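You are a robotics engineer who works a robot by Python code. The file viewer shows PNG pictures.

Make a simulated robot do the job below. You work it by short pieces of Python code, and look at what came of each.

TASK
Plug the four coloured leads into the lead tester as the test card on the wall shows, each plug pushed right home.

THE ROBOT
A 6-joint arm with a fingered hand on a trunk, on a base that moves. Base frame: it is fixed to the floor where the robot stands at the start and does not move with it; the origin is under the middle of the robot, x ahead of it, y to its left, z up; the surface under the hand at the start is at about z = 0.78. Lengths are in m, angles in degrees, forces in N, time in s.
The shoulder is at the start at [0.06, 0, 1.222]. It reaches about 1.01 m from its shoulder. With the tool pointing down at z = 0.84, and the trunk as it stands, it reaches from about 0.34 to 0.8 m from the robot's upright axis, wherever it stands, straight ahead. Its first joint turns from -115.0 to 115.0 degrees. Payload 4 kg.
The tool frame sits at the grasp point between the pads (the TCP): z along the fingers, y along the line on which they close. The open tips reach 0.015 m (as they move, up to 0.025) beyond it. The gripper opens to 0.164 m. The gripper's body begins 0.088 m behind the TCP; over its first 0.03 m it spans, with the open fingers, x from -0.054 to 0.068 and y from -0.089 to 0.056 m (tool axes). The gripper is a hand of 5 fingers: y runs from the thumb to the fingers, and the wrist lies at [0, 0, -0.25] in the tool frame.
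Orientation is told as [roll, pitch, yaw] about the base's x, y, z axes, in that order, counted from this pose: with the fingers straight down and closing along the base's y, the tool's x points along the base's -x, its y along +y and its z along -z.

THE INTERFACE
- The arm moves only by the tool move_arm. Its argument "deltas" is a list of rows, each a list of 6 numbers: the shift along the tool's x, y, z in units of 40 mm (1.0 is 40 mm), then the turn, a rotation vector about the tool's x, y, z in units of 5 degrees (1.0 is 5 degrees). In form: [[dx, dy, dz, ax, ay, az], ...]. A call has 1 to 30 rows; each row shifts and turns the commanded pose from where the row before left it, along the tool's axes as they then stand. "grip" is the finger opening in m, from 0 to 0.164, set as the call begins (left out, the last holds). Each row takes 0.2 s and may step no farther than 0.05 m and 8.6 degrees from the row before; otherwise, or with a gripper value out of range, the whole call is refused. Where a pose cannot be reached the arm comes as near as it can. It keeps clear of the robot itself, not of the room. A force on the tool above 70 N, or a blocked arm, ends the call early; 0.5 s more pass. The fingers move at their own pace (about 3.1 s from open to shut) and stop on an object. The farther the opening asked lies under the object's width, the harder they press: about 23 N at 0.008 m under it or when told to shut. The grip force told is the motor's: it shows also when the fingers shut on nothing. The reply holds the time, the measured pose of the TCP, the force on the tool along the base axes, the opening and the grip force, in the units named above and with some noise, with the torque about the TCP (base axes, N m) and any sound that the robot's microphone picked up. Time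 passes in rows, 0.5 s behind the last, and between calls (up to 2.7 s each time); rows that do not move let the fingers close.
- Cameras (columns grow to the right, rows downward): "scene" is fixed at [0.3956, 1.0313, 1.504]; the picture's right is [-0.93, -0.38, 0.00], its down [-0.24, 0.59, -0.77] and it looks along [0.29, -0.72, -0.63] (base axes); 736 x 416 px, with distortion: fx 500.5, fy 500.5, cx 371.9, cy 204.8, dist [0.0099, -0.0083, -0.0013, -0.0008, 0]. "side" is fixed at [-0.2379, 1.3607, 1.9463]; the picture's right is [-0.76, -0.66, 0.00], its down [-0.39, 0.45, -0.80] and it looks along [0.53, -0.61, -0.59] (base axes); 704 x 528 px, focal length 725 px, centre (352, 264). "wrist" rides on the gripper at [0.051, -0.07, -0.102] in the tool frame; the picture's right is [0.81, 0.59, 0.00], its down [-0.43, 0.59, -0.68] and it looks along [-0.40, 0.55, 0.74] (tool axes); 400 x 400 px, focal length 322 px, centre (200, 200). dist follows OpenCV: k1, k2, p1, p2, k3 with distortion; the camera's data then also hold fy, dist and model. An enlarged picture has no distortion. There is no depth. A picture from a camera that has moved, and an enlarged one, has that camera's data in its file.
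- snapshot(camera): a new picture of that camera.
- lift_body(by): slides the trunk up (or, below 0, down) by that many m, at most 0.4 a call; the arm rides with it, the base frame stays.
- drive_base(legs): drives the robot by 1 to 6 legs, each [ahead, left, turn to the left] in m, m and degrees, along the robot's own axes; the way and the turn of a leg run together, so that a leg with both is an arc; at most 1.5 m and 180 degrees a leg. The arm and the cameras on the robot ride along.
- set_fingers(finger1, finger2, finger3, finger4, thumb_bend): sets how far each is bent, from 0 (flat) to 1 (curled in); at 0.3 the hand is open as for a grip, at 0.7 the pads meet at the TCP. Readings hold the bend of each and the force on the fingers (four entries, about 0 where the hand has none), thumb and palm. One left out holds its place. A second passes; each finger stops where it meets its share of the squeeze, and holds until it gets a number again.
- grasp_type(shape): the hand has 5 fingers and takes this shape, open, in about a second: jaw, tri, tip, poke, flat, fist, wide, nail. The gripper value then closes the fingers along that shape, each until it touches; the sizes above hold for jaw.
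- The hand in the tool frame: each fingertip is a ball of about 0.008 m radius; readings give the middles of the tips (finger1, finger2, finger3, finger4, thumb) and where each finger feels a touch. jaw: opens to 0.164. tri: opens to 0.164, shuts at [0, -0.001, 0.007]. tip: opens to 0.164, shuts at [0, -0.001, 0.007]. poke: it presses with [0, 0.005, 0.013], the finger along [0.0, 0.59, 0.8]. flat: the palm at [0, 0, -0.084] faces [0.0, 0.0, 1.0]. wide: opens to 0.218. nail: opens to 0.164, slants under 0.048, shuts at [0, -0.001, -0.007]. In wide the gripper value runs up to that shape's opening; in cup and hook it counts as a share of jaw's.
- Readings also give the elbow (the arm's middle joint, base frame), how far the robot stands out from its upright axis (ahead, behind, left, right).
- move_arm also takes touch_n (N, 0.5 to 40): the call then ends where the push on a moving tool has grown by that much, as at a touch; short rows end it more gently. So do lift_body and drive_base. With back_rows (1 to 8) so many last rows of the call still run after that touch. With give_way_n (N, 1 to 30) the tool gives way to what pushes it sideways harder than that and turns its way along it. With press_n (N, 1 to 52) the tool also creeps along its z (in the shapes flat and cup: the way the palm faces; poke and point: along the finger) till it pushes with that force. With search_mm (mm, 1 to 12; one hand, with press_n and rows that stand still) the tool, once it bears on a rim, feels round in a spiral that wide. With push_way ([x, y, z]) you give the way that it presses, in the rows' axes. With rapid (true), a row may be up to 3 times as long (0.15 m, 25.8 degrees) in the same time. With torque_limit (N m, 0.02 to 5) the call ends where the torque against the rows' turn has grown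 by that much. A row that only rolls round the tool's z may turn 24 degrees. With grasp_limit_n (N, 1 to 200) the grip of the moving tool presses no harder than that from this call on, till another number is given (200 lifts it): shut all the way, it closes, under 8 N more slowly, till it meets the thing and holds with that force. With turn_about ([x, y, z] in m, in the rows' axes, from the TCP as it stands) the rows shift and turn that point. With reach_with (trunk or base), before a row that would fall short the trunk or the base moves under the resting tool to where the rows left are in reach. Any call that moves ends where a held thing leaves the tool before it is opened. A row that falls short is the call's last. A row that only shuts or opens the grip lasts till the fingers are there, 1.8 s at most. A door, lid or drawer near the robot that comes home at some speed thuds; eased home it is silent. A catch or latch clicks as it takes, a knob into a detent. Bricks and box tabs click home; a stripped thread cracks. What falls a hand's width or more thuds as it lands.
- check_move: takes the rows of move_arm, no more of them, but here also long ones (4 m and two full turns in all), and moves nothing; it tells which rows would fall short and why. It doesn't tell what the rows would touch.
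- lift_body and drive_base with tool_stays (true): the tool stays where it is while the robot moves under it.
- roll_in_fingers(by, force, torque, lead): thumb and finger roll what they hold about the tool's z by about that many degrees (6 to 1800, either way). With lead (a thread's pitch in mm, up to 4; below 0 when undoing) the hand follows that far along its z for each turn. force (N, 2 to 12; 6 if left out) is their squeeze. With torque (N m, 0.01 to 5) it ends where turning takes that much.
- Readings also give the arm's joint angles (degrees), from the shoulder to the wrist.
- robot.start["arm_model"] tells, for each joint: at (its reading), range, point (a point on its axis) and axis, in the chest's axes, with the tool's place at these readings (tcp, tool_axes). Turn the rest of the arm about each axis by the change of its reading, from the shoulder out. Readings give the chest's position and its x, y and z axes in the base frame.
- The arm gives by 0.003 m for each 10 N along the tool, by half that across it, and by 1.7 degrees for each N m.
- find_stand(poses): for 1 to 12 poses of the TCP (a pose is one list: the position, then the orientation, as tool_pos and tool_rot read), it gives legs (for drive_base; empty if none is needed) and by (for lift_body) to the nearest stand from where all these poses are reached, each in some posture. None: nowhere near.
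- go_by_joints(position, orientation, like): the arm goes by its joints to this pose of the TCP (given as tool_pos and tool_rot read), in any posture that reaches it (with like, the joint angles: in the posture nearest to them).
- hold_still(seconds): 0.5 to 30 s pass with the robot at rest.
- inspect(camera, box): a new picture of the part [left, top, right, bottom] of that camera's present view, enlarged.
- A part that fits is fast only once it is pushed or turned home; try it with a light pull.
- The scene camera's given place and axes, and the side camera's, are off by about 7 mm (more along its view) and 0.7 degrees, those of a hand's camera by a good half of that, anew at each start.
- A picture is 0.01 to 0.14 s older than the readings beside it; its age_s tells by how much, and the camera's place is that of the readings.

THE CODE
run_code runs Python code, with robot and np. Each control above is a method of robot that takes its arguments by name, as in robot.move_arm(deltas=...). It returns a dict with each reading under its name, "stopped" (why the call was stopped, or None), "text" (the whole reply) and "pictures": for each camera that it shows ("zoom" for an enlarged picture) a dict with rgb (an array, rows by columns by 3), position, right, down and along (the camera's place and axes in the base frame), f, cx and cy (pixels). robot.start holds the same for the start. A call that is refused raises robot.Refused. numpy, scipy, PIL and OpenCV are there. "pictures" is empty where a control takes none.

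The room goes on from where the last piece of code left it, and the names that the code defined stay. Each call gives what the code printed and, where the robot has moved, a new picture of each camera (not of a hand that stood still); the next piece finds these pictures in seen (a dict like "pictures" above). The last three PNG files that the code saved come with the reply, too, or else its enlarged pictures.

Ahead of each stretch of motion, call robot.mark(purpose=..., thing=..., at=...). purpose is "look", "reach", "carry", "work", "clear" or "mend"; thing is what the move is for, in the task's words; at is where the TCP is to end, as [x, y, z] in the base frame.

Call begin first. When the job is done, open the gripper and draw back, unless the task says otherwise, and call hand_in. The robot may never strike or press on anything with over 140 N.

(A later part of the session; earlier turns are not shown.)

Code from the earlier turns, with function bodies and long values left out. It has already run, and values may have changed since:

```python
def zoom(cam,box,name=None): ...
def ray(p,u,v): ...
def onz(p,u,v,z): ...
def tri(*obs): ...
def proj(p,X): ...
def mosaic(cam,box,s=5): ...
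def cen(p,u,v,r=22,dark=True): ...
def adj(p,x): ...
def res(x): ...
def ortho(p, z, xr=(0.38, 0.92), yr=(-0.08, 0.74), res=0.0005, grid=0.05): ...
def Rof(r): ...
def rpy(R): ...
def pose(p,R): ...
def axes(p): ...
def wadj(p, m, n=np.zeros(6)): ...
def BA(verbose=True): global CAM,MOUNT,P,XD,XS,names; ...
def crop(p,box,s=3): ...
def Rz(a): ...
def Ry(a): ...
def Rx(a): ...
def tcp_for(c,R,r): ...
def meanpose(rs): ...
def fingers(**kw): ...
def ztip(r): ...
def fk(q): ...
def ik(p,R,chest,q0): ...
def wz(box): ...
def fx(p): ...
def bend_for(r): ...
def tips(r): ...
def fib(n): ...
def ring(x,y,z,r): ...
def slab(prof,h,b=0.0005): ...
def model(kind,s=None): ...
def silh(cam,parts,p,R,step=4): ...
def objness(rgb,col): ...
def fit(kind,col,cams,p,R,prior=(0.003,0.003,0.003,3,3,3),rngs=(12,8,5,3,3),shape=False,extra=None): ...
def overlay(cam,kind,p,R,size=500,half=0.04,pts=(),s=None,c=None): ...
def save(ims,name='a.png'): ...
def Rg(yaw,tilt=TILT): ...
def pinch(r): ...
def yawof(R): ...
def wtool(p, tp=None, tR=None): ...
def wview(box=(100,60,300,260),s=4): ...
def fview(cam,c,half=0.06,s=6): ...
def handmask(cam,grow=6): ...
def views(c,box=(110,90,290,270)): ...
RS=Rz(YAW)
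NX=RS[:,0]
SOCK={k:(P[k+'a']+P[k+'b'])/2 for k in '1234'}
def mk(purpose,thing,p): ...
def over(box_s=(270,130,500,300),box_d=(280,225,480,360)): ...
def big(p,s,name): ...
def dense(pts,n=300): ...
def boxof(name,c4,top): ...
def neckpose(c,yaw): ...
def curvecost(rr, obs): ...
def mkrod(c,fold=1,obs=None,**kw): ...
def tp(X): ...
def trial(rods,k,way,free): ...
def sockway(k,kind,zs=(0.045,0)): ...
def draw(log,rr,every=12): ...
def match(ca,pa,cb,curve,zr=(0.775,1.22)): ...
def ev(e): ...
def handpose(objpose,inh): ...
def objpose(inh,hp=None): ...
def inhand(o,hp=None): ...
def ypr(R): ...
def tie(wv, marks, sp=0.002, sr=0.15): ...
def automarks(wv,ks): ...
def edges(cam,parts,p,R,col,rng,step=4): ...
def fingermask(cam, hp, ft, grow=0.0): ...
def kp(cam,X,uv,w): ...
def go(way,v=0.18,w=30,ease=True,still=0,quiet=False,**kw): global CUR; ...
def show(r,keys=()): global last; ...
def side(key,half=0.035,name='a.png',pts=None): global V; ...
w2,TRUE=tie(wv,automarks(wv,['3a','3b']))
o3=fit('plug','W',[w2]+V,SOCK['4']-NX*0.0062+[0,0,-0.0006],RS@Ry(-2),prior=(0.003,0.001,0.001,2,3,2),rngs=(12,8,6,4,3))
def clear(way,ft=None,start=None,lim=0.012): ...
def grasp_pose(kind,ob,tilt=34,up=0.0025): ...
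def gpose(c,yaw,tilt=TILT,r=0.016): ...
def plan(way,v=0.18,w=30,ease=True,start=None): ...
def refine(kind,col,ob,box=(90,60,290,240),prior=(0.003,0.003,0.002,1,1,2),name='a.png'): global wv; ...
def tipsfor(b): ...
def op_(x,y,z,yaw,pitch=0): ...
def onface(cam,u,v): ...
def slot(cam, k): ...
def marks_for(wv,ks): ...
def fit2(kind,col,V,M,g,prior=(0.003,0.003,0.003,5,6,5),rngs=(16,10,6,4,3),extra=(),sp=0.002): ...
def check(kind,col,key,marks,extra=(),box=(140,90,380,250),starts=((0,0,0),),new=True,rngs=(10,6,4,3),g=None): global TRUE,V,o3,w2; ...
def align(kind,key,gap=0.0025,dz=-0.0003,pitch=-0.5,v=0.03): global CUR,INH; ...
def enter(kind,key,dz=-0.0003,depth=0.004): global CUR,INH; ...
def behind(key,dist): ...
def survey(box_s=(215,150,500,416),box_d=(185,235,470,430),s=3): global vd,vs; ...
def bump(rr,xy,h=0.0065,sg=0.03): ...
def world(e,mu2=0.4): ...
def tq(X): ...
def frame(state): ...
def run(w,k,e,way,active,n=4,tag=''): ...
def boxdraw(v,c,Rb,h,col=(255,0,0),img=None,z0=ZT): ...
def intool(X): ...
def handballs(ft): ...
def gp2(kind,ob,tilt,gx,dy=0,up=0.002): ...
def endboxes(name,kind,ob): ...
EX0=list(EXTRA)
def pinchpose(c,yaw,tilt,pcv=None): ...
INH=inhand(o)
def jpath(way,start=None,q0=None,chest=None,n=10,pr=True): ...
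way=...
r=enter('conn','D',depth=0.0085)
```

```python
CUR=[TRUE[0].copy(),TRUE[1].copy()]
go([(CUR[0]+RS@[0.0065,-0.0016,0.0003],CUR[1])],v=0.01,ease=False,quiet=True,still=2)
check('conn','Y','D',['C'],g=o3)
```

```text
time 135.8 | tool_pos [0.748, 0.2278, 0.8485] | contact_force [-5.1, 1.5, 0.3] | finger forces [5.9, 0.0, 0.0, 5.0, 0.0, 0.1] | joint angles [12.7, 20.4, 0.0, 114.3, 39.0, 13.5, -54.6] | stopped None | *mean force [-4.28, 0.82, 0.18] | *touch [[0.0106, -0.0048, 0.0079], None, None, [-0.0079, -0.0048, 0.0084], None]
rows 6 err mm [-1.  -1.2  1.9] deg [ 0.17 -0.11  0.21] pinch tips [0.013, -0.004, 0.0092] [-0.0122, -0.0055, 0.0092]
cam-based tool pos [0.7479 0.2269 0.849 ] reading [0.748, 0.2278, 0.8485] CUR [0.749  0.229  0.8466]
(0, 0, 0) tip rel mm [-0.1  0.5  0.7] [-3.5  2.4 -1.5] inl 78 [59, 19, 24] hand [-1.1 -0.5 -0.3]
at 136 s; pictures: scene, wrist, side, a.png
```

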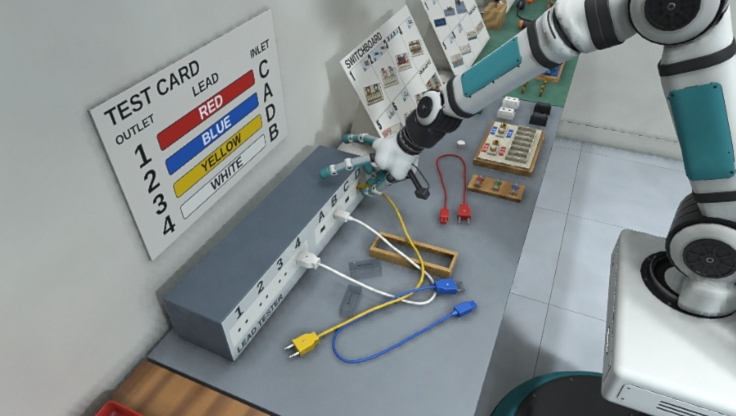

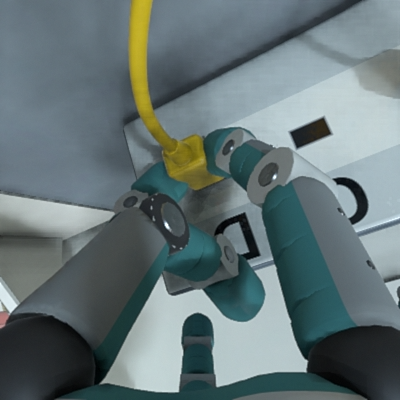

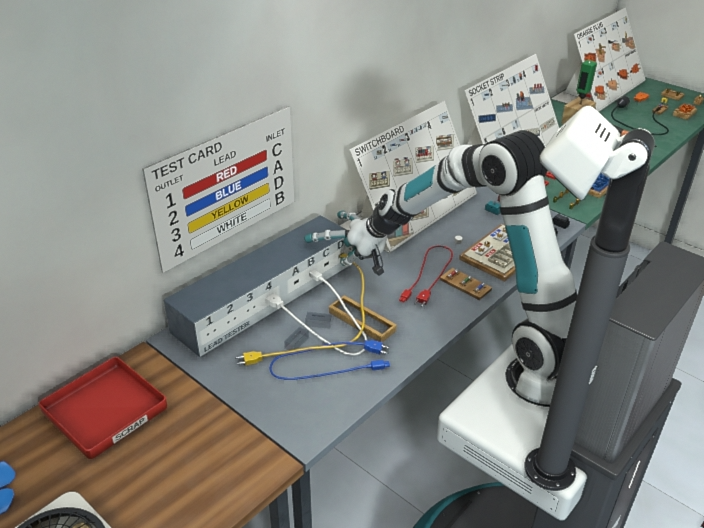

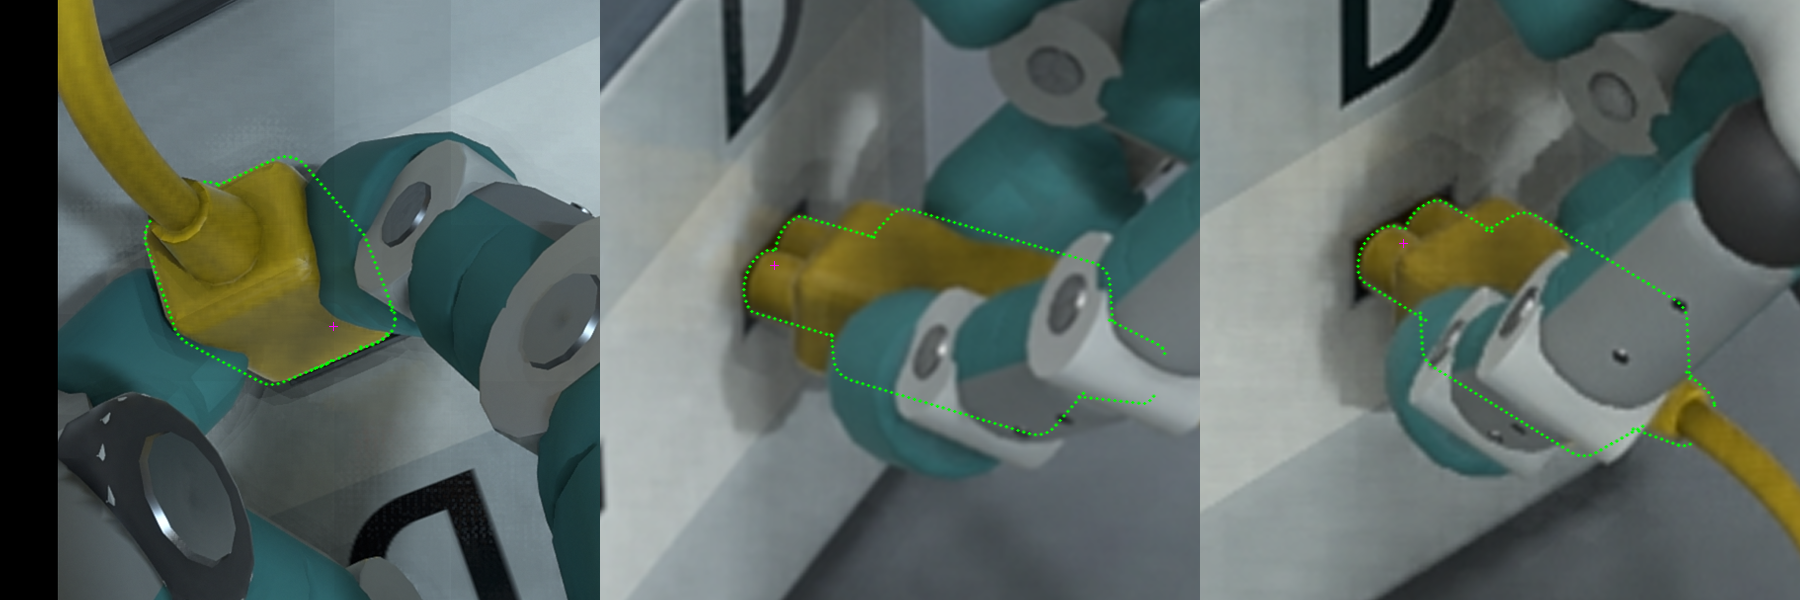

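```python
mk('work','yellow lead connector: push home from behind',behind('D',0.031)[0])
fingers(finger1=0.612,finger4=0.612)
Rb=Rg(-3.1,33); c=SOCK['D']-NX*0.0478+[0,0,-0.0003]
tgt=(c-Rb@np.array([0,-0.0035,0.0095]),Rb)
clear([tgt,(tgt[0]+NX*0.02,Rb)],tipsfor([0.612,0,0,0.612,1]))
go([tgt],v=0.04,w=14)
side('D')
```

```text
time 137.1 | tool_pos [0.7503, 0.2257, 0.8502] | contact_force [-0.3, 0.4, 0.8] | opening 0.0516 | gripper_force 0.1 | bend [0.6, 0.02, 0.04, 0.6, 1.0] | finger forces [0.0, 0.0, 0.1, 0.0, 0.0, 0.0] | fingertips [[0.0249, -0.0081, 0.0092], [0.0693, 0.0952, -0.0112], [-0.0686, 0.0956, -0.0103], [-0.025, -0.0079, 0.0078], [0.0003, 0.0281, -0.0405]] | stopped None | *mean force [-0.77, 0.47, 0.48]
clearance mm {}
time 138.8 | tool_pos [0.7241, 0.2293, 0.8449] | contact_force [-0.4, -0.1, -1.2] | finger forces [0.0, 0.0, 0.1, 0.1, 0.0, 0.0] | joint angles [11.5, 17.8, 0.0, 117.8, 23.0, 12.4, -29.7] | stopped None
rows 6 err mm [ 1.3 -1.4  1.5] deg [ 0.08 -0.3  -0.  ] pinch tips [0.0242, -0.0077, 0.007] [-0.0245, -0.0081, 0.0066]
cam-based tool pos [0.724  0.2285 0.8457] reading [0.7241, 0.2293, 0.8449] CUR [0.7228 0.2307 0.8434]
at 139 s; pictures: scene, wrist, side, a.png, b.png
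```

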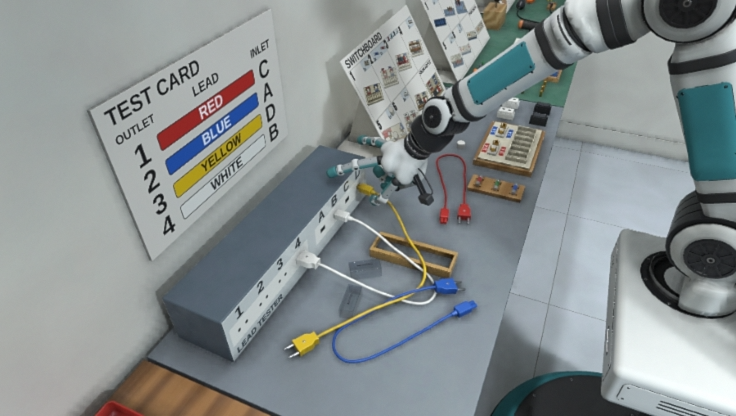

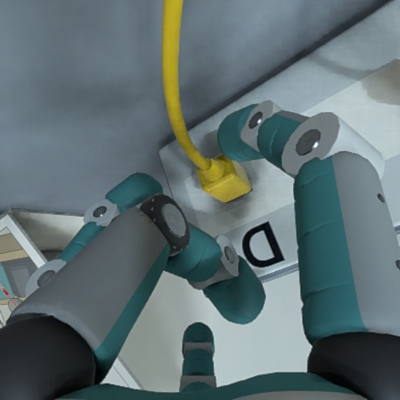

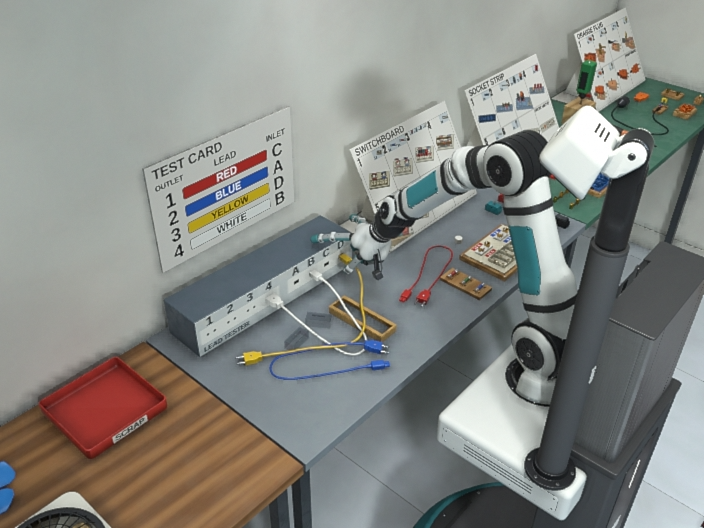

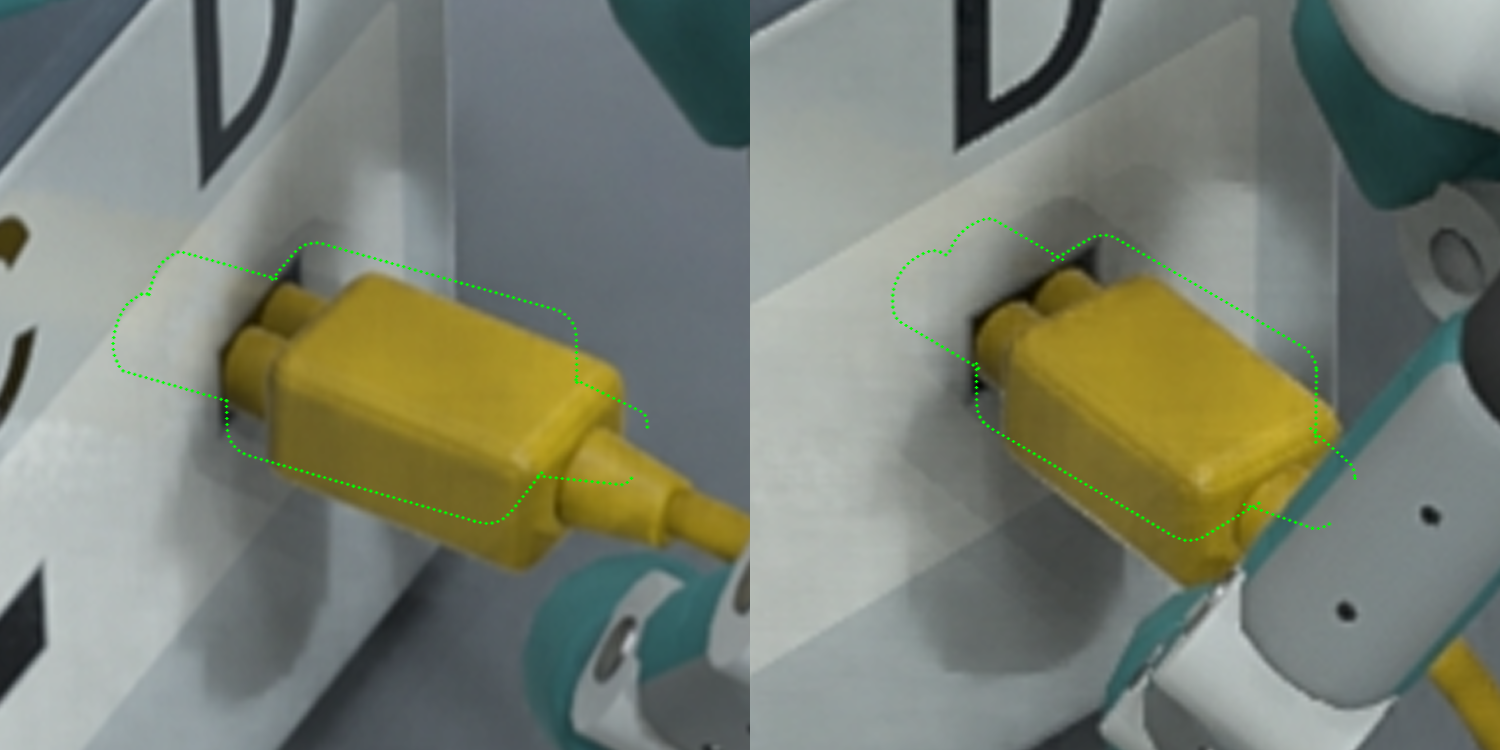

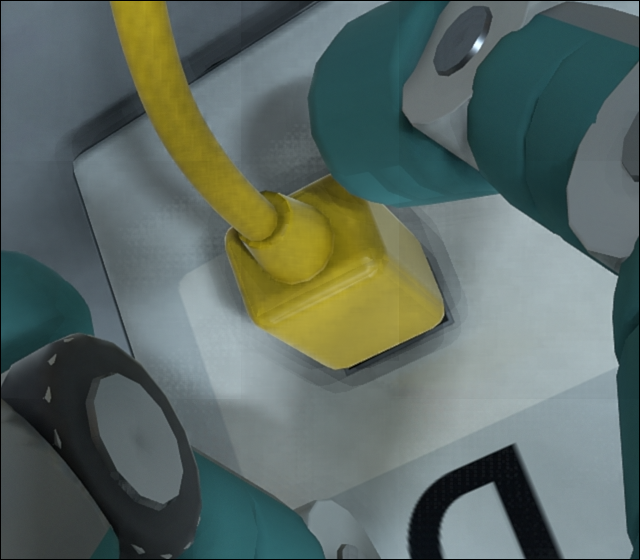

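```python
R=RS@Rz(-4)@Ry(-6); g=(SOCK['D']-R@[0.0066,0,0],R)
check('conn','Y','D',['C'],g=g,rngs=(5,4,3))
tail=o3[0]+o3[1]@[-0.040,0,0]
print('tail rel',np.round(RS.T@(tail-SOCK['D'])*1000,1),'pinch rel',np.round(RS.T@(TRUE[0]+TRUE[1]@[0,-0.0035,0.0095]-SOCK['D'])*1000,1))
```

```text
cam-based tool pos [0.724  0.2285 0.8457] reading [0.7241, 0.2293, 0.8449] CUR [0.7228 0.2307 0.8434]
mark bad C [ 0.0007 -0.013  -0.0003 -0.0102]
(0, 0, 0) tip rel mm [5.7 0.1 0.1] [-6.3 -1.3  0.1] inl 181 [98, 77, 47] hand [ 0.7 -0.2 -0.2]
tail rel [-46.    5.8  -1. ] pinch rel [-47.1  -0.2  -0.5]
at 139 s; pictures: a.png
```

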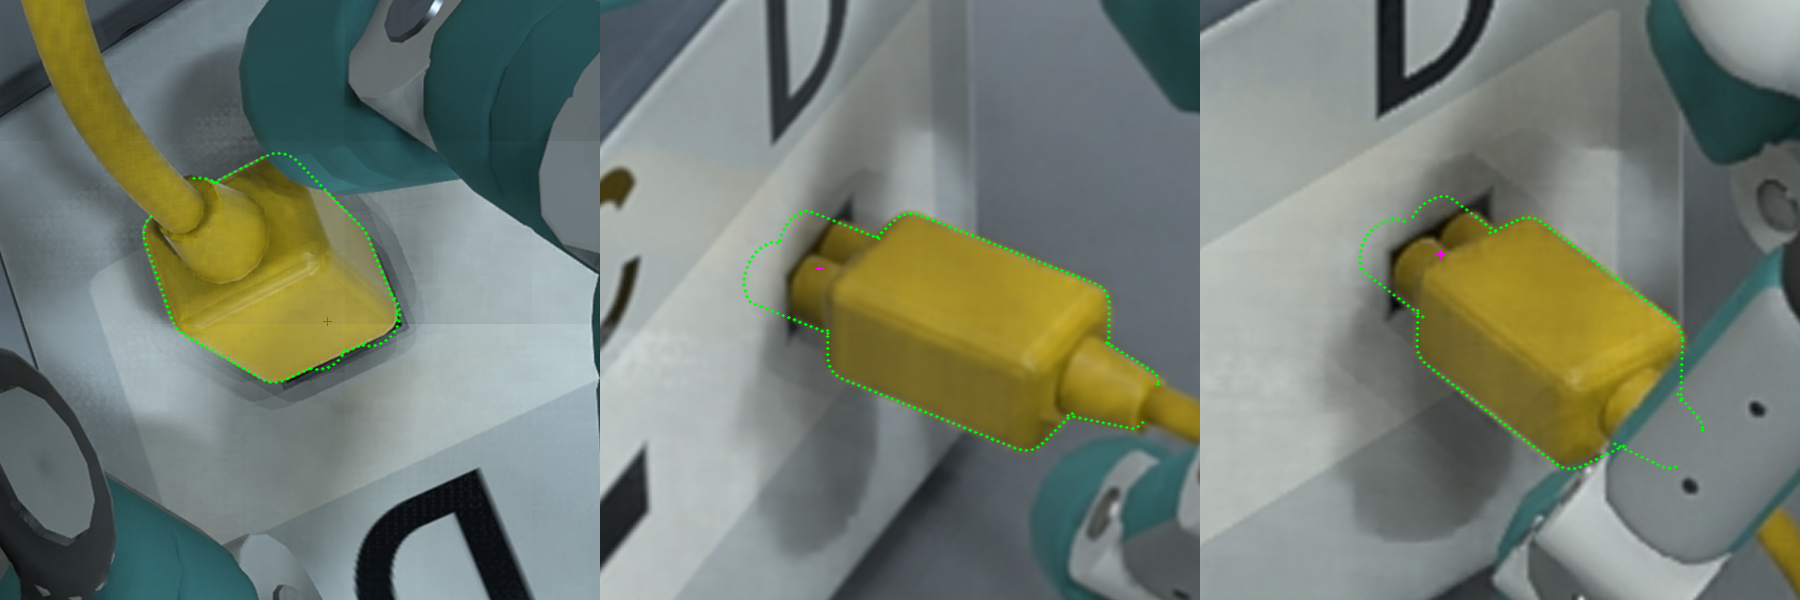

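```python
CUR=[TRUE[0].copy(),TRUE[1].copy()]
fingers(finger1=0.70,finger4=0.70)
side('D')
```

```text
time 140.1 | tool_pos [0.7236, 0.2296, 0.8451] | contact_force [-1.7, 1.2, 0.1] | opening 0.0446 | gripper_force 1.2 | bend [0.68, 0.02, 0.04, 0.69, 1.0] | finger forces [1.6, 0.0, 0.0, 0.8, 0.1, 0.0] | fingertips [[0.0093, -0.0044, 0.0087], [0.0693, 0.0952, -0.0112], [-0.0686, 0.0956, -0.0103], [-0.0088, -0.0024, 0.0064], [0.0002, 0.0276, -0.0418]] | stopped None | *mean force [-0.55, 0.39, 0.27] | *touch [[0.0042, -0.0025, 0.0122], None, None, [-0.0031, -0.0019, 0.0114], None]
cam-based tool pos [0.7235 0.2287 0.8459] reading [0.7236, 0.2296, 0.8451] CUR [0.7235 0.2305 0.8432]
at 140 s; pictures: scene, wrist, side, a.png, b.png
```

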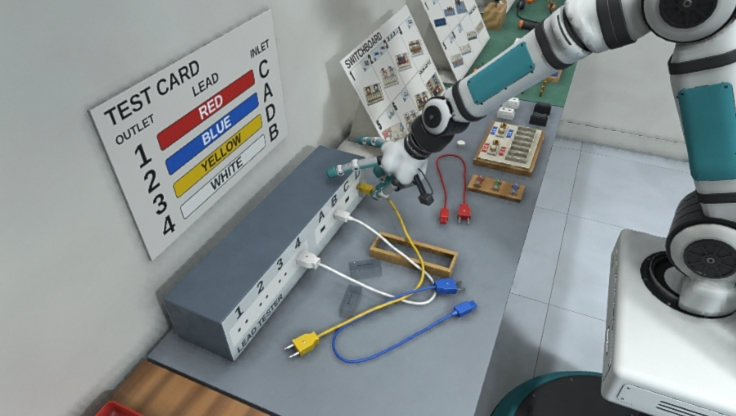

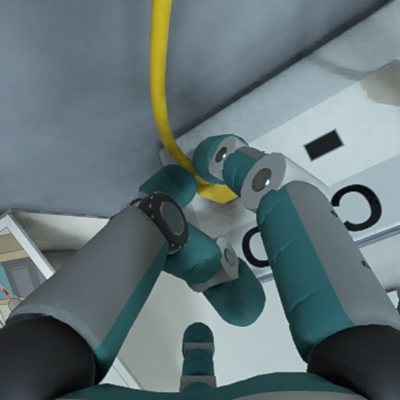

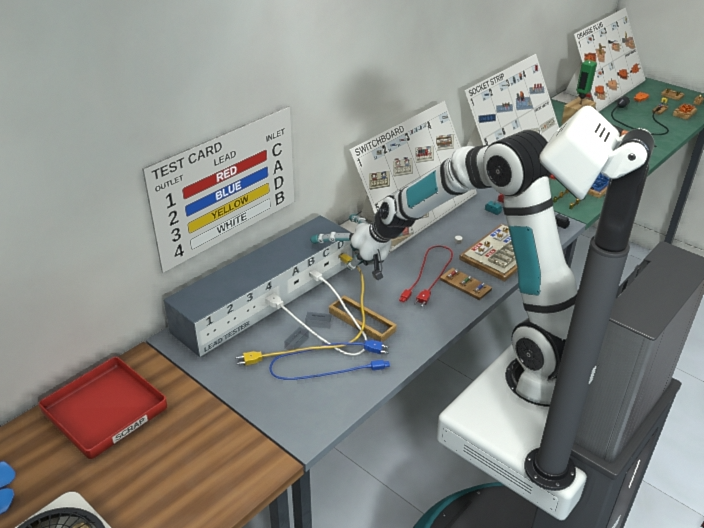

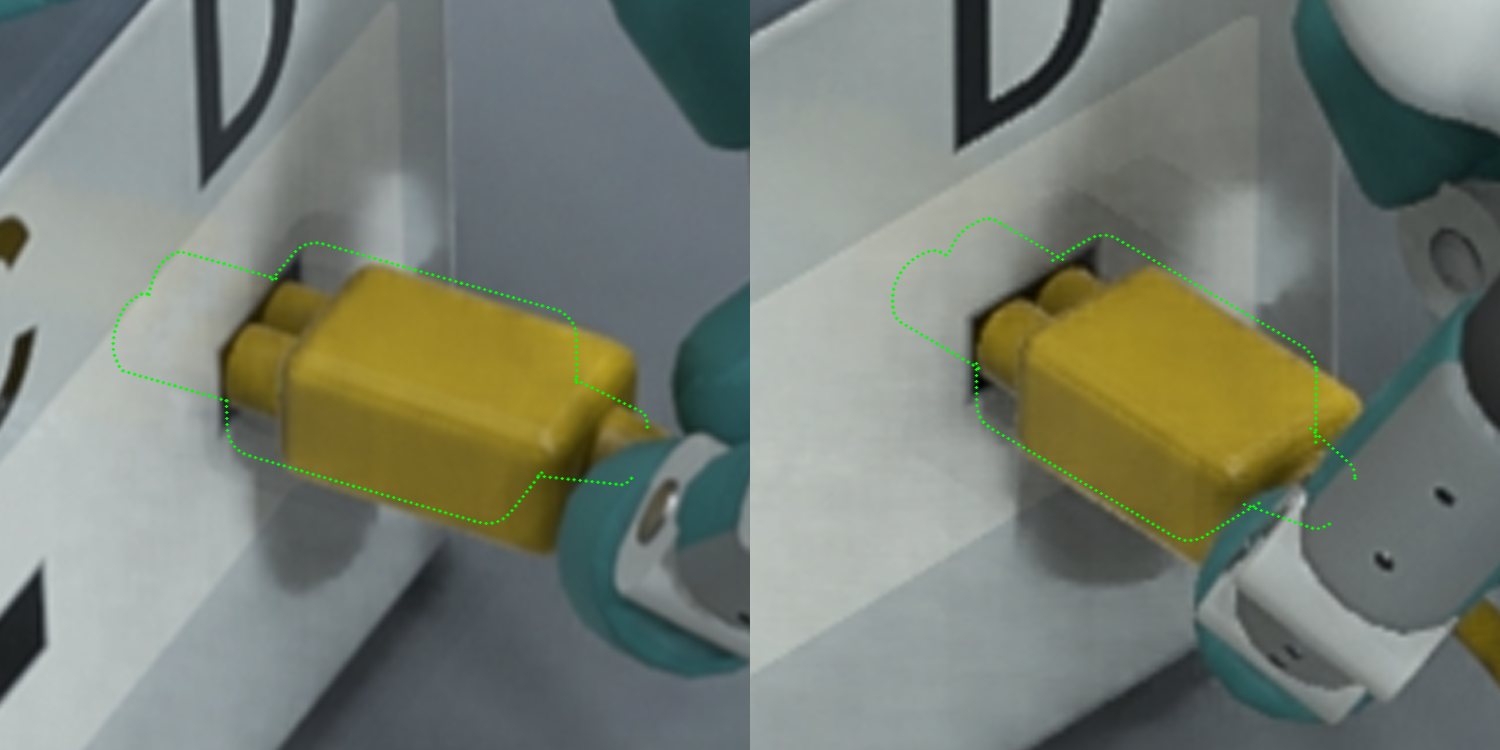

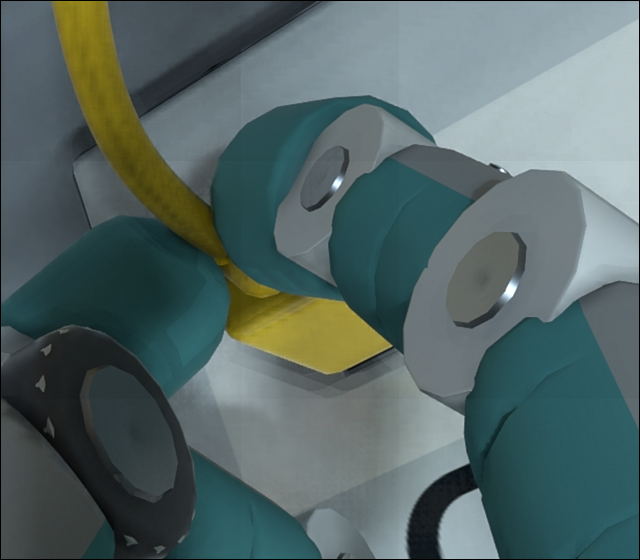

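```python
p0=CUR[0].copy()
r=go([(p0+NX*0.005+[0,0,0.0015],CUR[1]),(p0+NX*0.018+[0,0,0.003],CUR[1])],v=0.012,ease=False,quiet=True,still=2,touch_n=24)
print([l for l in r['text'].split('\n') if 'heard' in l or 'force' in l])
side('D')
```

```text
time 142.4 | tool_pos [0.733, 0.2291, 0.8493] | contact_force [-19.3, -1.6, 3.8] | finger forces [17.9, 0.0, 0.0, 9.2, 0.0, 0.0] | joint angles [11.4, 19.2, 0.0, 114.9, 19.0, 14.7, -25.4] | stopped None | *mean force [-20.21, -0.95, 4.04] | *touch [[0.0044, -0.0049, 0.0136], None, None, [-0.0087, -0.0013, 0.013], None]
rows 10 err mm [-8.5 -0.4  3.1] deg [ 0.33  0.6  -0.08] pinch tips [0.005, -0.0067, 0.0064] [-0.0104, -0.005, 0.0085]
['contact_force: [-19.3, -1.6, 3.8]', 'mean force: [-20.21, -0.95, 4.04]', 'gripper_force: 13.8', 'finger forces: [17.9, 0.0, 0.0, 9.2, 0.0, 0.0]']
cam-based tool pos [0.7326 0.2271 0.85  ] reading [0.733, 0.2291, 0.8493] CUR [0.733  0.2291 0.8493]
at 142 s; pictures: scene, wrist, side, a.png, b.png
```

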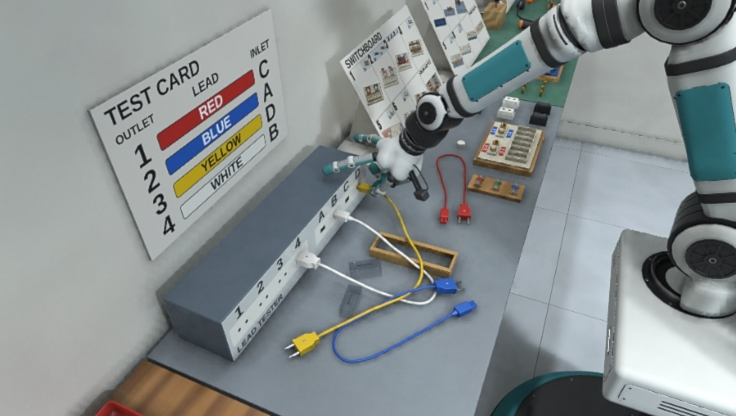

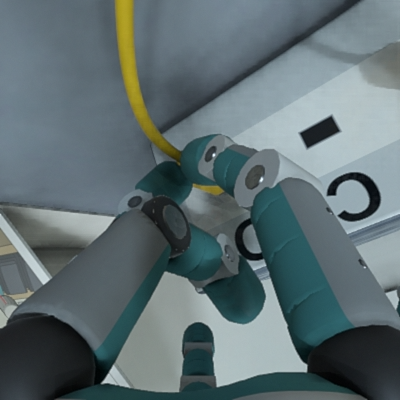

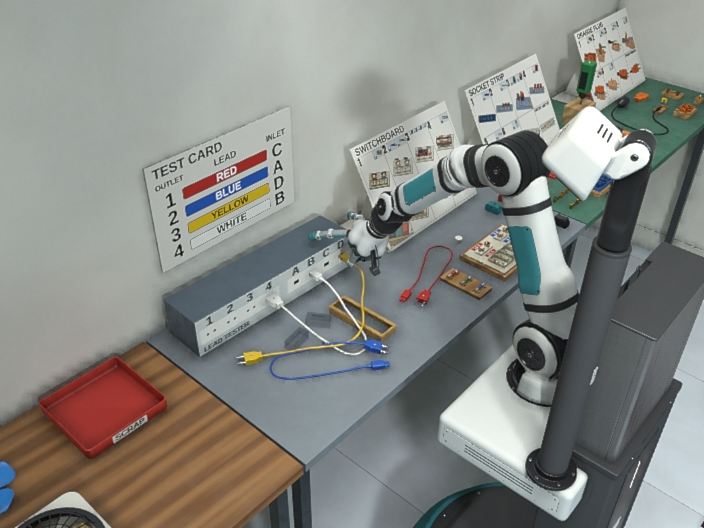

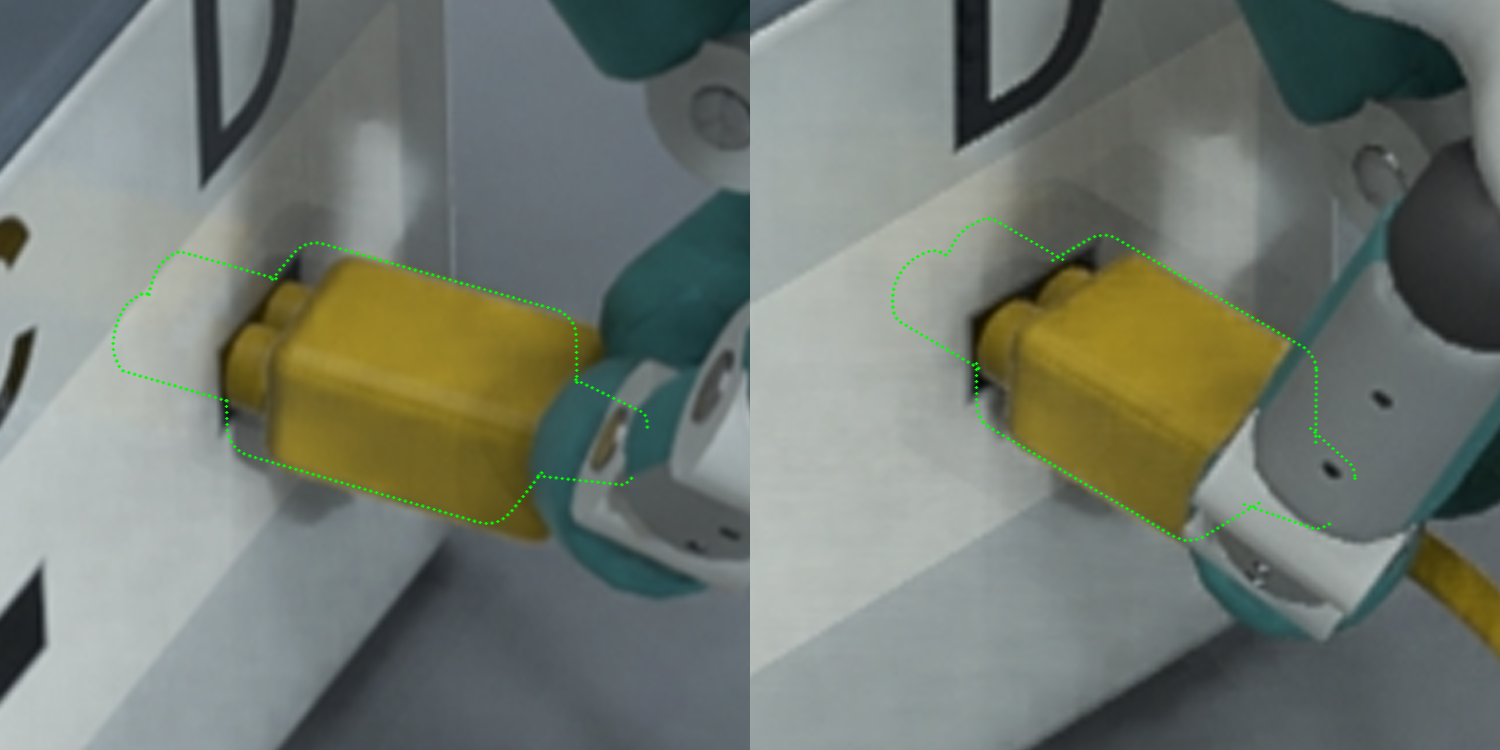

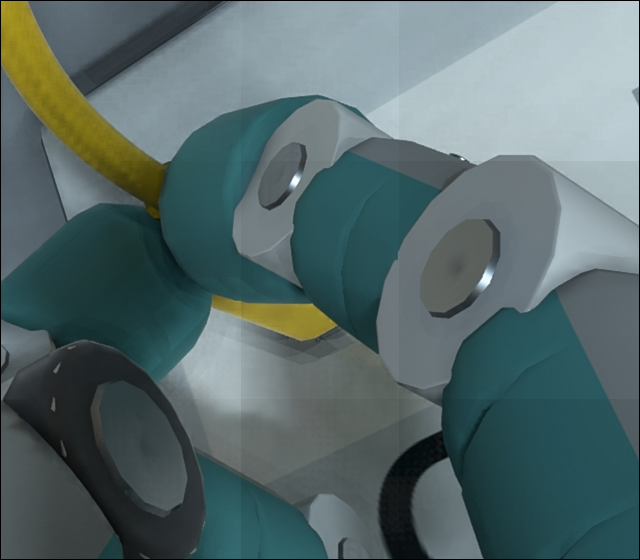

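```python
CMD=[p0+NX*0.018+[0,0,0.003],Rb]
R=RS@Rz(3)@Ry(-3); g=(SOCK['D']-R@[0.005,0,0],R)
Vs=[handmask(fview('scene',g[0],0.04)),handmask(fview('side',g[0],0.04))]
for c_ in Vs: c_['mask']|=fingermask(c_,CUR,last['fingertips'])
for s in ((3,-3),(0,0),(-2,2)):
    R=RS@Rz(s[0])@Ry(s[1]); g=(SOCK['D']-R@[0.005,0,0],R)
    o=fit('conn','Y',Vs,*g,prior=(0.001,0.0004,0.0004,3,5,5),rngs=(6,4,3)); print(np.round(RS.T@(o[0]-SOCK['D'])*1000,1),ypr(RS.T@o[1]))
save([overlay(c_,'conn',*o,size=750,half=0.035) for c_ in Vs])
print(last['moment'])
```

```text
conn Y p [0.7683 0.2281 0.8335] ypr [-0.71 -3.38  0.25] n [49, 31] med 0.28
[-4.5 -0.2 -0.3] [ 2.4 -3.4  0.2]
conn Y p [0.7681 0.2283 0.8337] ypr [-3.31 -1.15  0.1 ] n [49, 31] med 0.25
[-4.7  0.1 -0. ] [-0.2 -1.1  0.1]
conn Y p [0.768  0.2285 0.8339] ypr [-5.04  0.36 -0.1 ] n [49, 30] med 0.3
[-4.8  0.2  0.1] [-1.9  0.4 -0.1]
[0.04, 0.29, -0.03]
at 142 s; pictures: a.png
```

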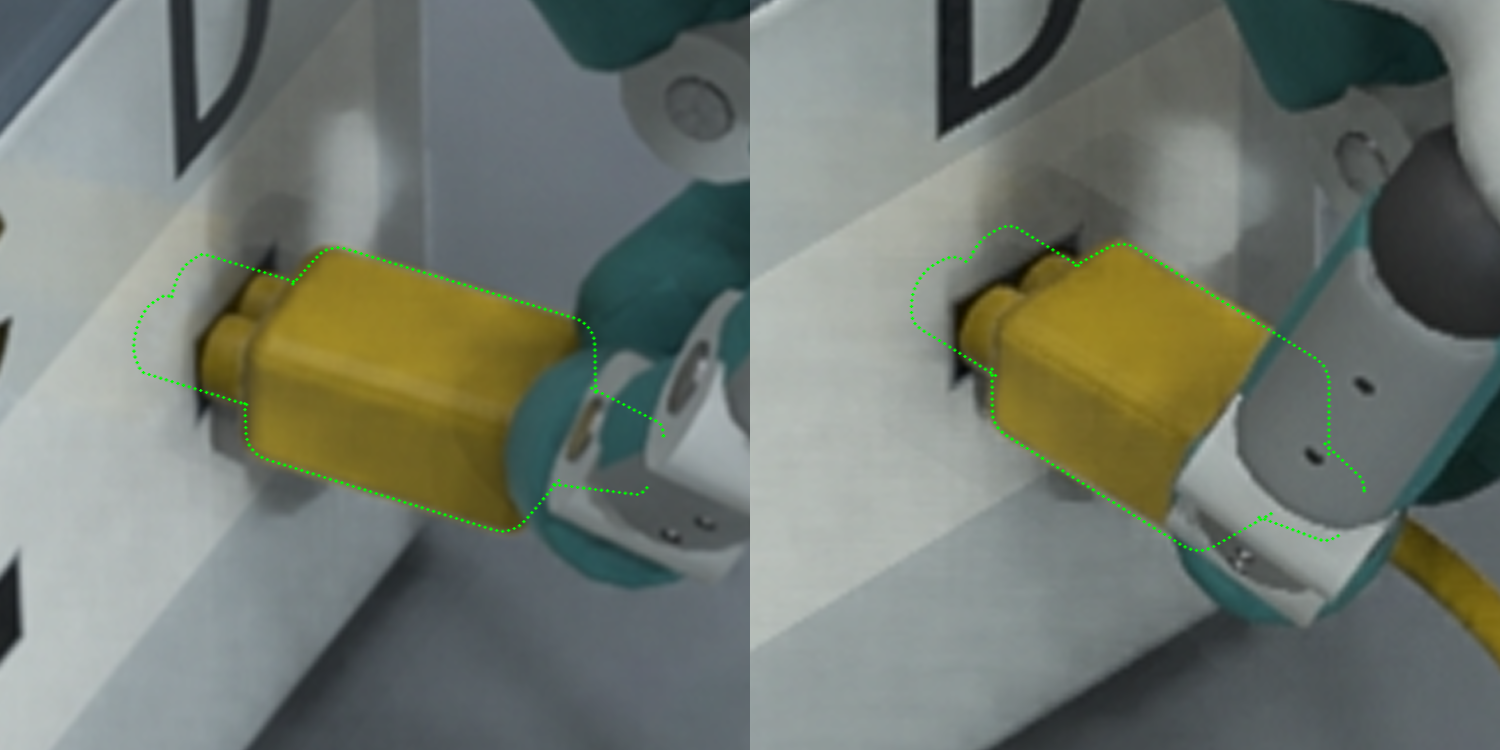

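```python
CUR=[CMD[0].copy(),CMD[1]]
def rel(d,v=0.005,still=2,**kw):
    global CUR,CMD
    CUR=[CMD[0].copy(),CMD[1]]; t=CMD[0]+RS@np.array(d)
    r=go([(t,CMD[1])],v=v,ease=False,quiet=True,still=still,**kw); CMD=[t,CMD[1]]; CUR=[t.copy(),CMD[1]]
    print([l for l in r['text'].split('\n') if 'heard' in l], 'F socket axes',np.round(RS.T@np.array(r.get('mean force',r['contact_force'])),1)); return r
r=rel([0,-0.0008,0.0024])
side('D')
```

```text
time 143.5 | tool_pos [0.7357, 0.2266, 0.8515] | contact_force [-16.0, -0.9, 3.3] | finger forces [13.1, 0.0, 0.0, 8.6, 0.0, 0.0] | joint angles [11.5, 19.1, 0.0, 114.6, 18.9, 14.9, -25.3] | stopped None | *mean force [-15.38, -0.53, 2.22] | *touch [[0.0079, -0.0052, 0.015], None, None, [-0.0066, 0.0002, 0.0122], None] | *heard snap
rows 5 err mm [-5.7 -2.1  2.9] deg [ 0.12  0.39 -0.1 ] pinch tips [0.0088, -0.006, 0.0082] [-0.007, -0.0034, 0.0068]
['heard: snap'] F socket axes [-15.3  -1.4   2.2]
cam-based tool pos [0.7342 0.2271 0.8522] reading [0.7357, 0.2266, 0.8515] CUR [0.7414 0.2287 0.8486]
at 143 s; pictures: scene, wrist, side, a.png, b.png
```

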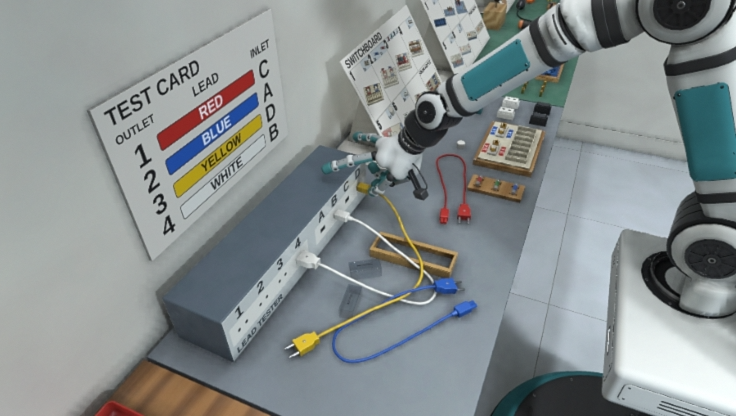

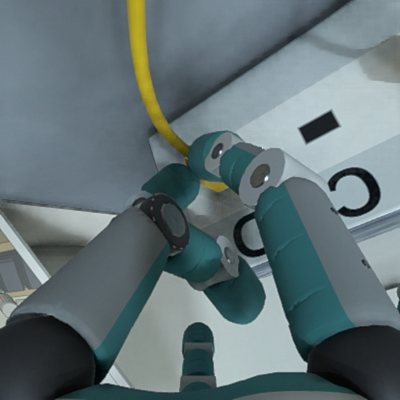

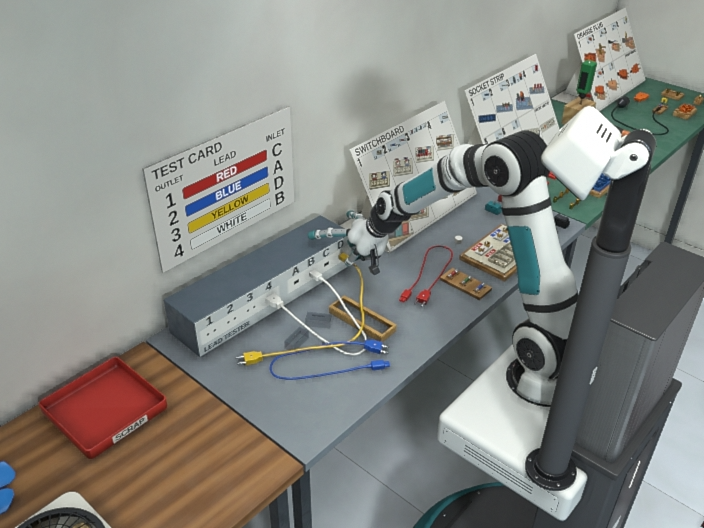

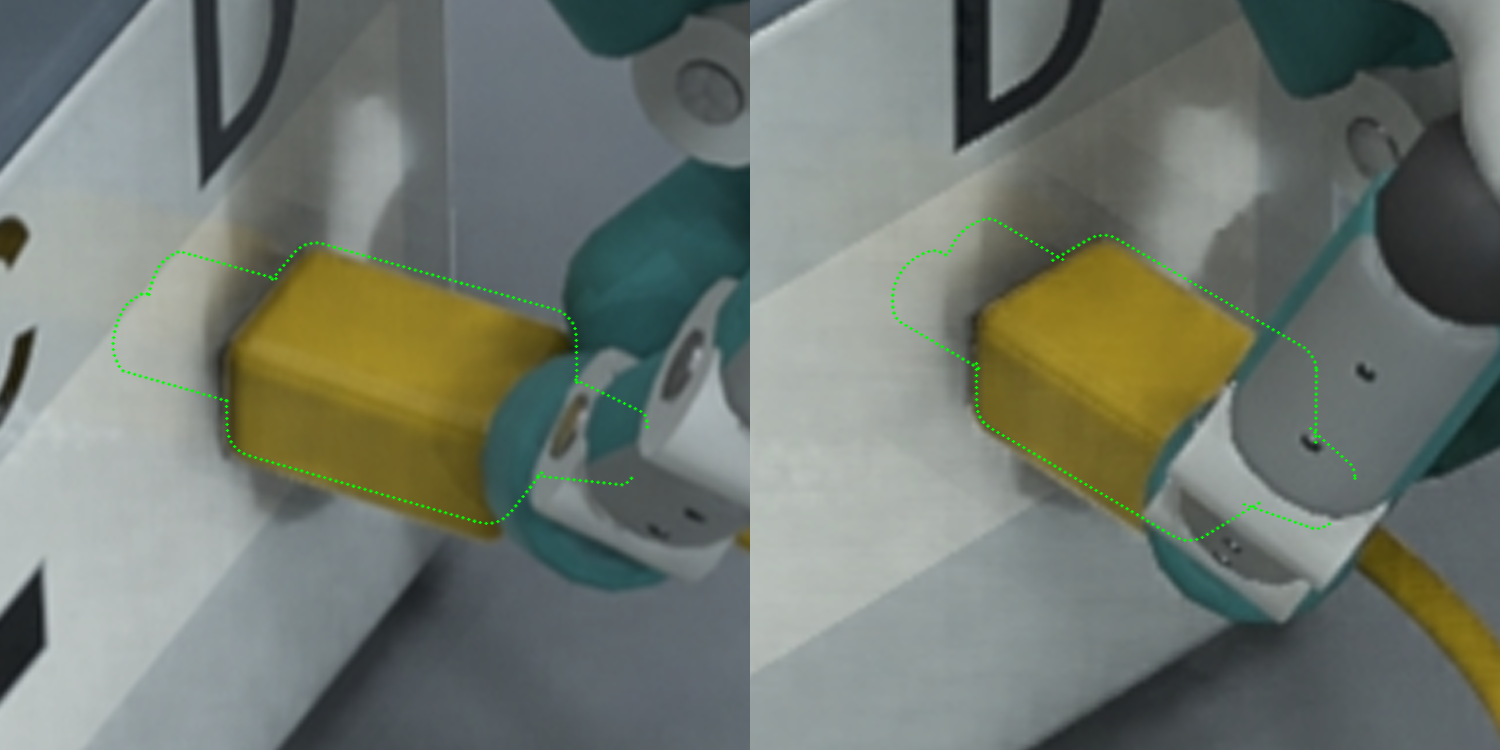

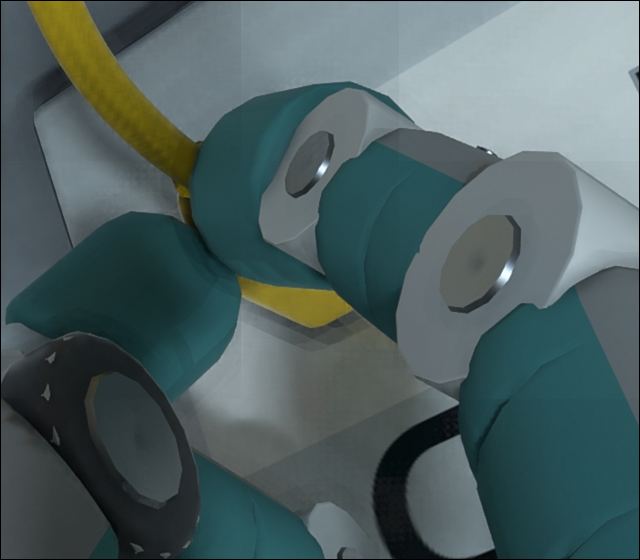

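```python
mk('clear','yellow lead connector',CMD[0]-NX*0.013)
r=rel([-0.013,0,-0.001],v=0.03,still=0)
fingers(finger1=0.61,finger4=0.61)
side('D',name='c.png')
survey(s=4)
EXTRA=EX0=EX0+[('connD',SOCK['D']-NX*0.019,RS,np.array([0.019,0.009,0.0074]))]
```

```text
time 144.7 | tool_pos [0.7299, 0.2284, 0.8501] | contact_force [-0.3, 1.3, 1.7] | finger forces [2.2, 0.1, 0.0, 0.0, 0.1, 0.0] | joint angles [11.6, 18.0, 0.0, 116.6, 21.7, 13.3, -28.3] | stopped stopped in row 3: the held thing left the tool; the commanded pose is now the measured one | *touch [[0.0015, -0.0038, 0.0122], None, None, None, None]
rows 3 err mm [ 1.5 -1.   2.5] deg [-0.02 -0.3   0.  ] pinch tips [0.0051, -0.0034, 0.0057] [-0.0092, -0.003, 0.0073]
[] F socket axes [-0.4  1.3  1.7]
time 146.3 | tool_pos [0.73, 0.2282, 0.8497] | contact_force [0.7, -0.7, -0.1] | opening 0.05 | gripper_force 0.0 | bend [0.61, 0.02, 0.04, 0.61, 1.0] | finger forces [0.0, 0.0, 0.0, 0.0, 0.1, 0.1] | fingertips [[0.026, -0.0083, 0.007], [0.0693, 0.0952, -0.0112], [-0.0686, 0.0956, -0.0103], [-0.0235, -0.0086, 0.0078], [0.0004, 0.0276, -0.0422]] | stopped None | *mean force [-0.19, 0.28, 0.12]
cam-based tool pos [0.7298 0.2279 0.851 ] reading [0.73, 0.2282, 0.8497] CUR [0.7284 0.2294 0.8476]
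at 146 s; pictures: scene, wrist, side, c.png, a.png, b.png
```

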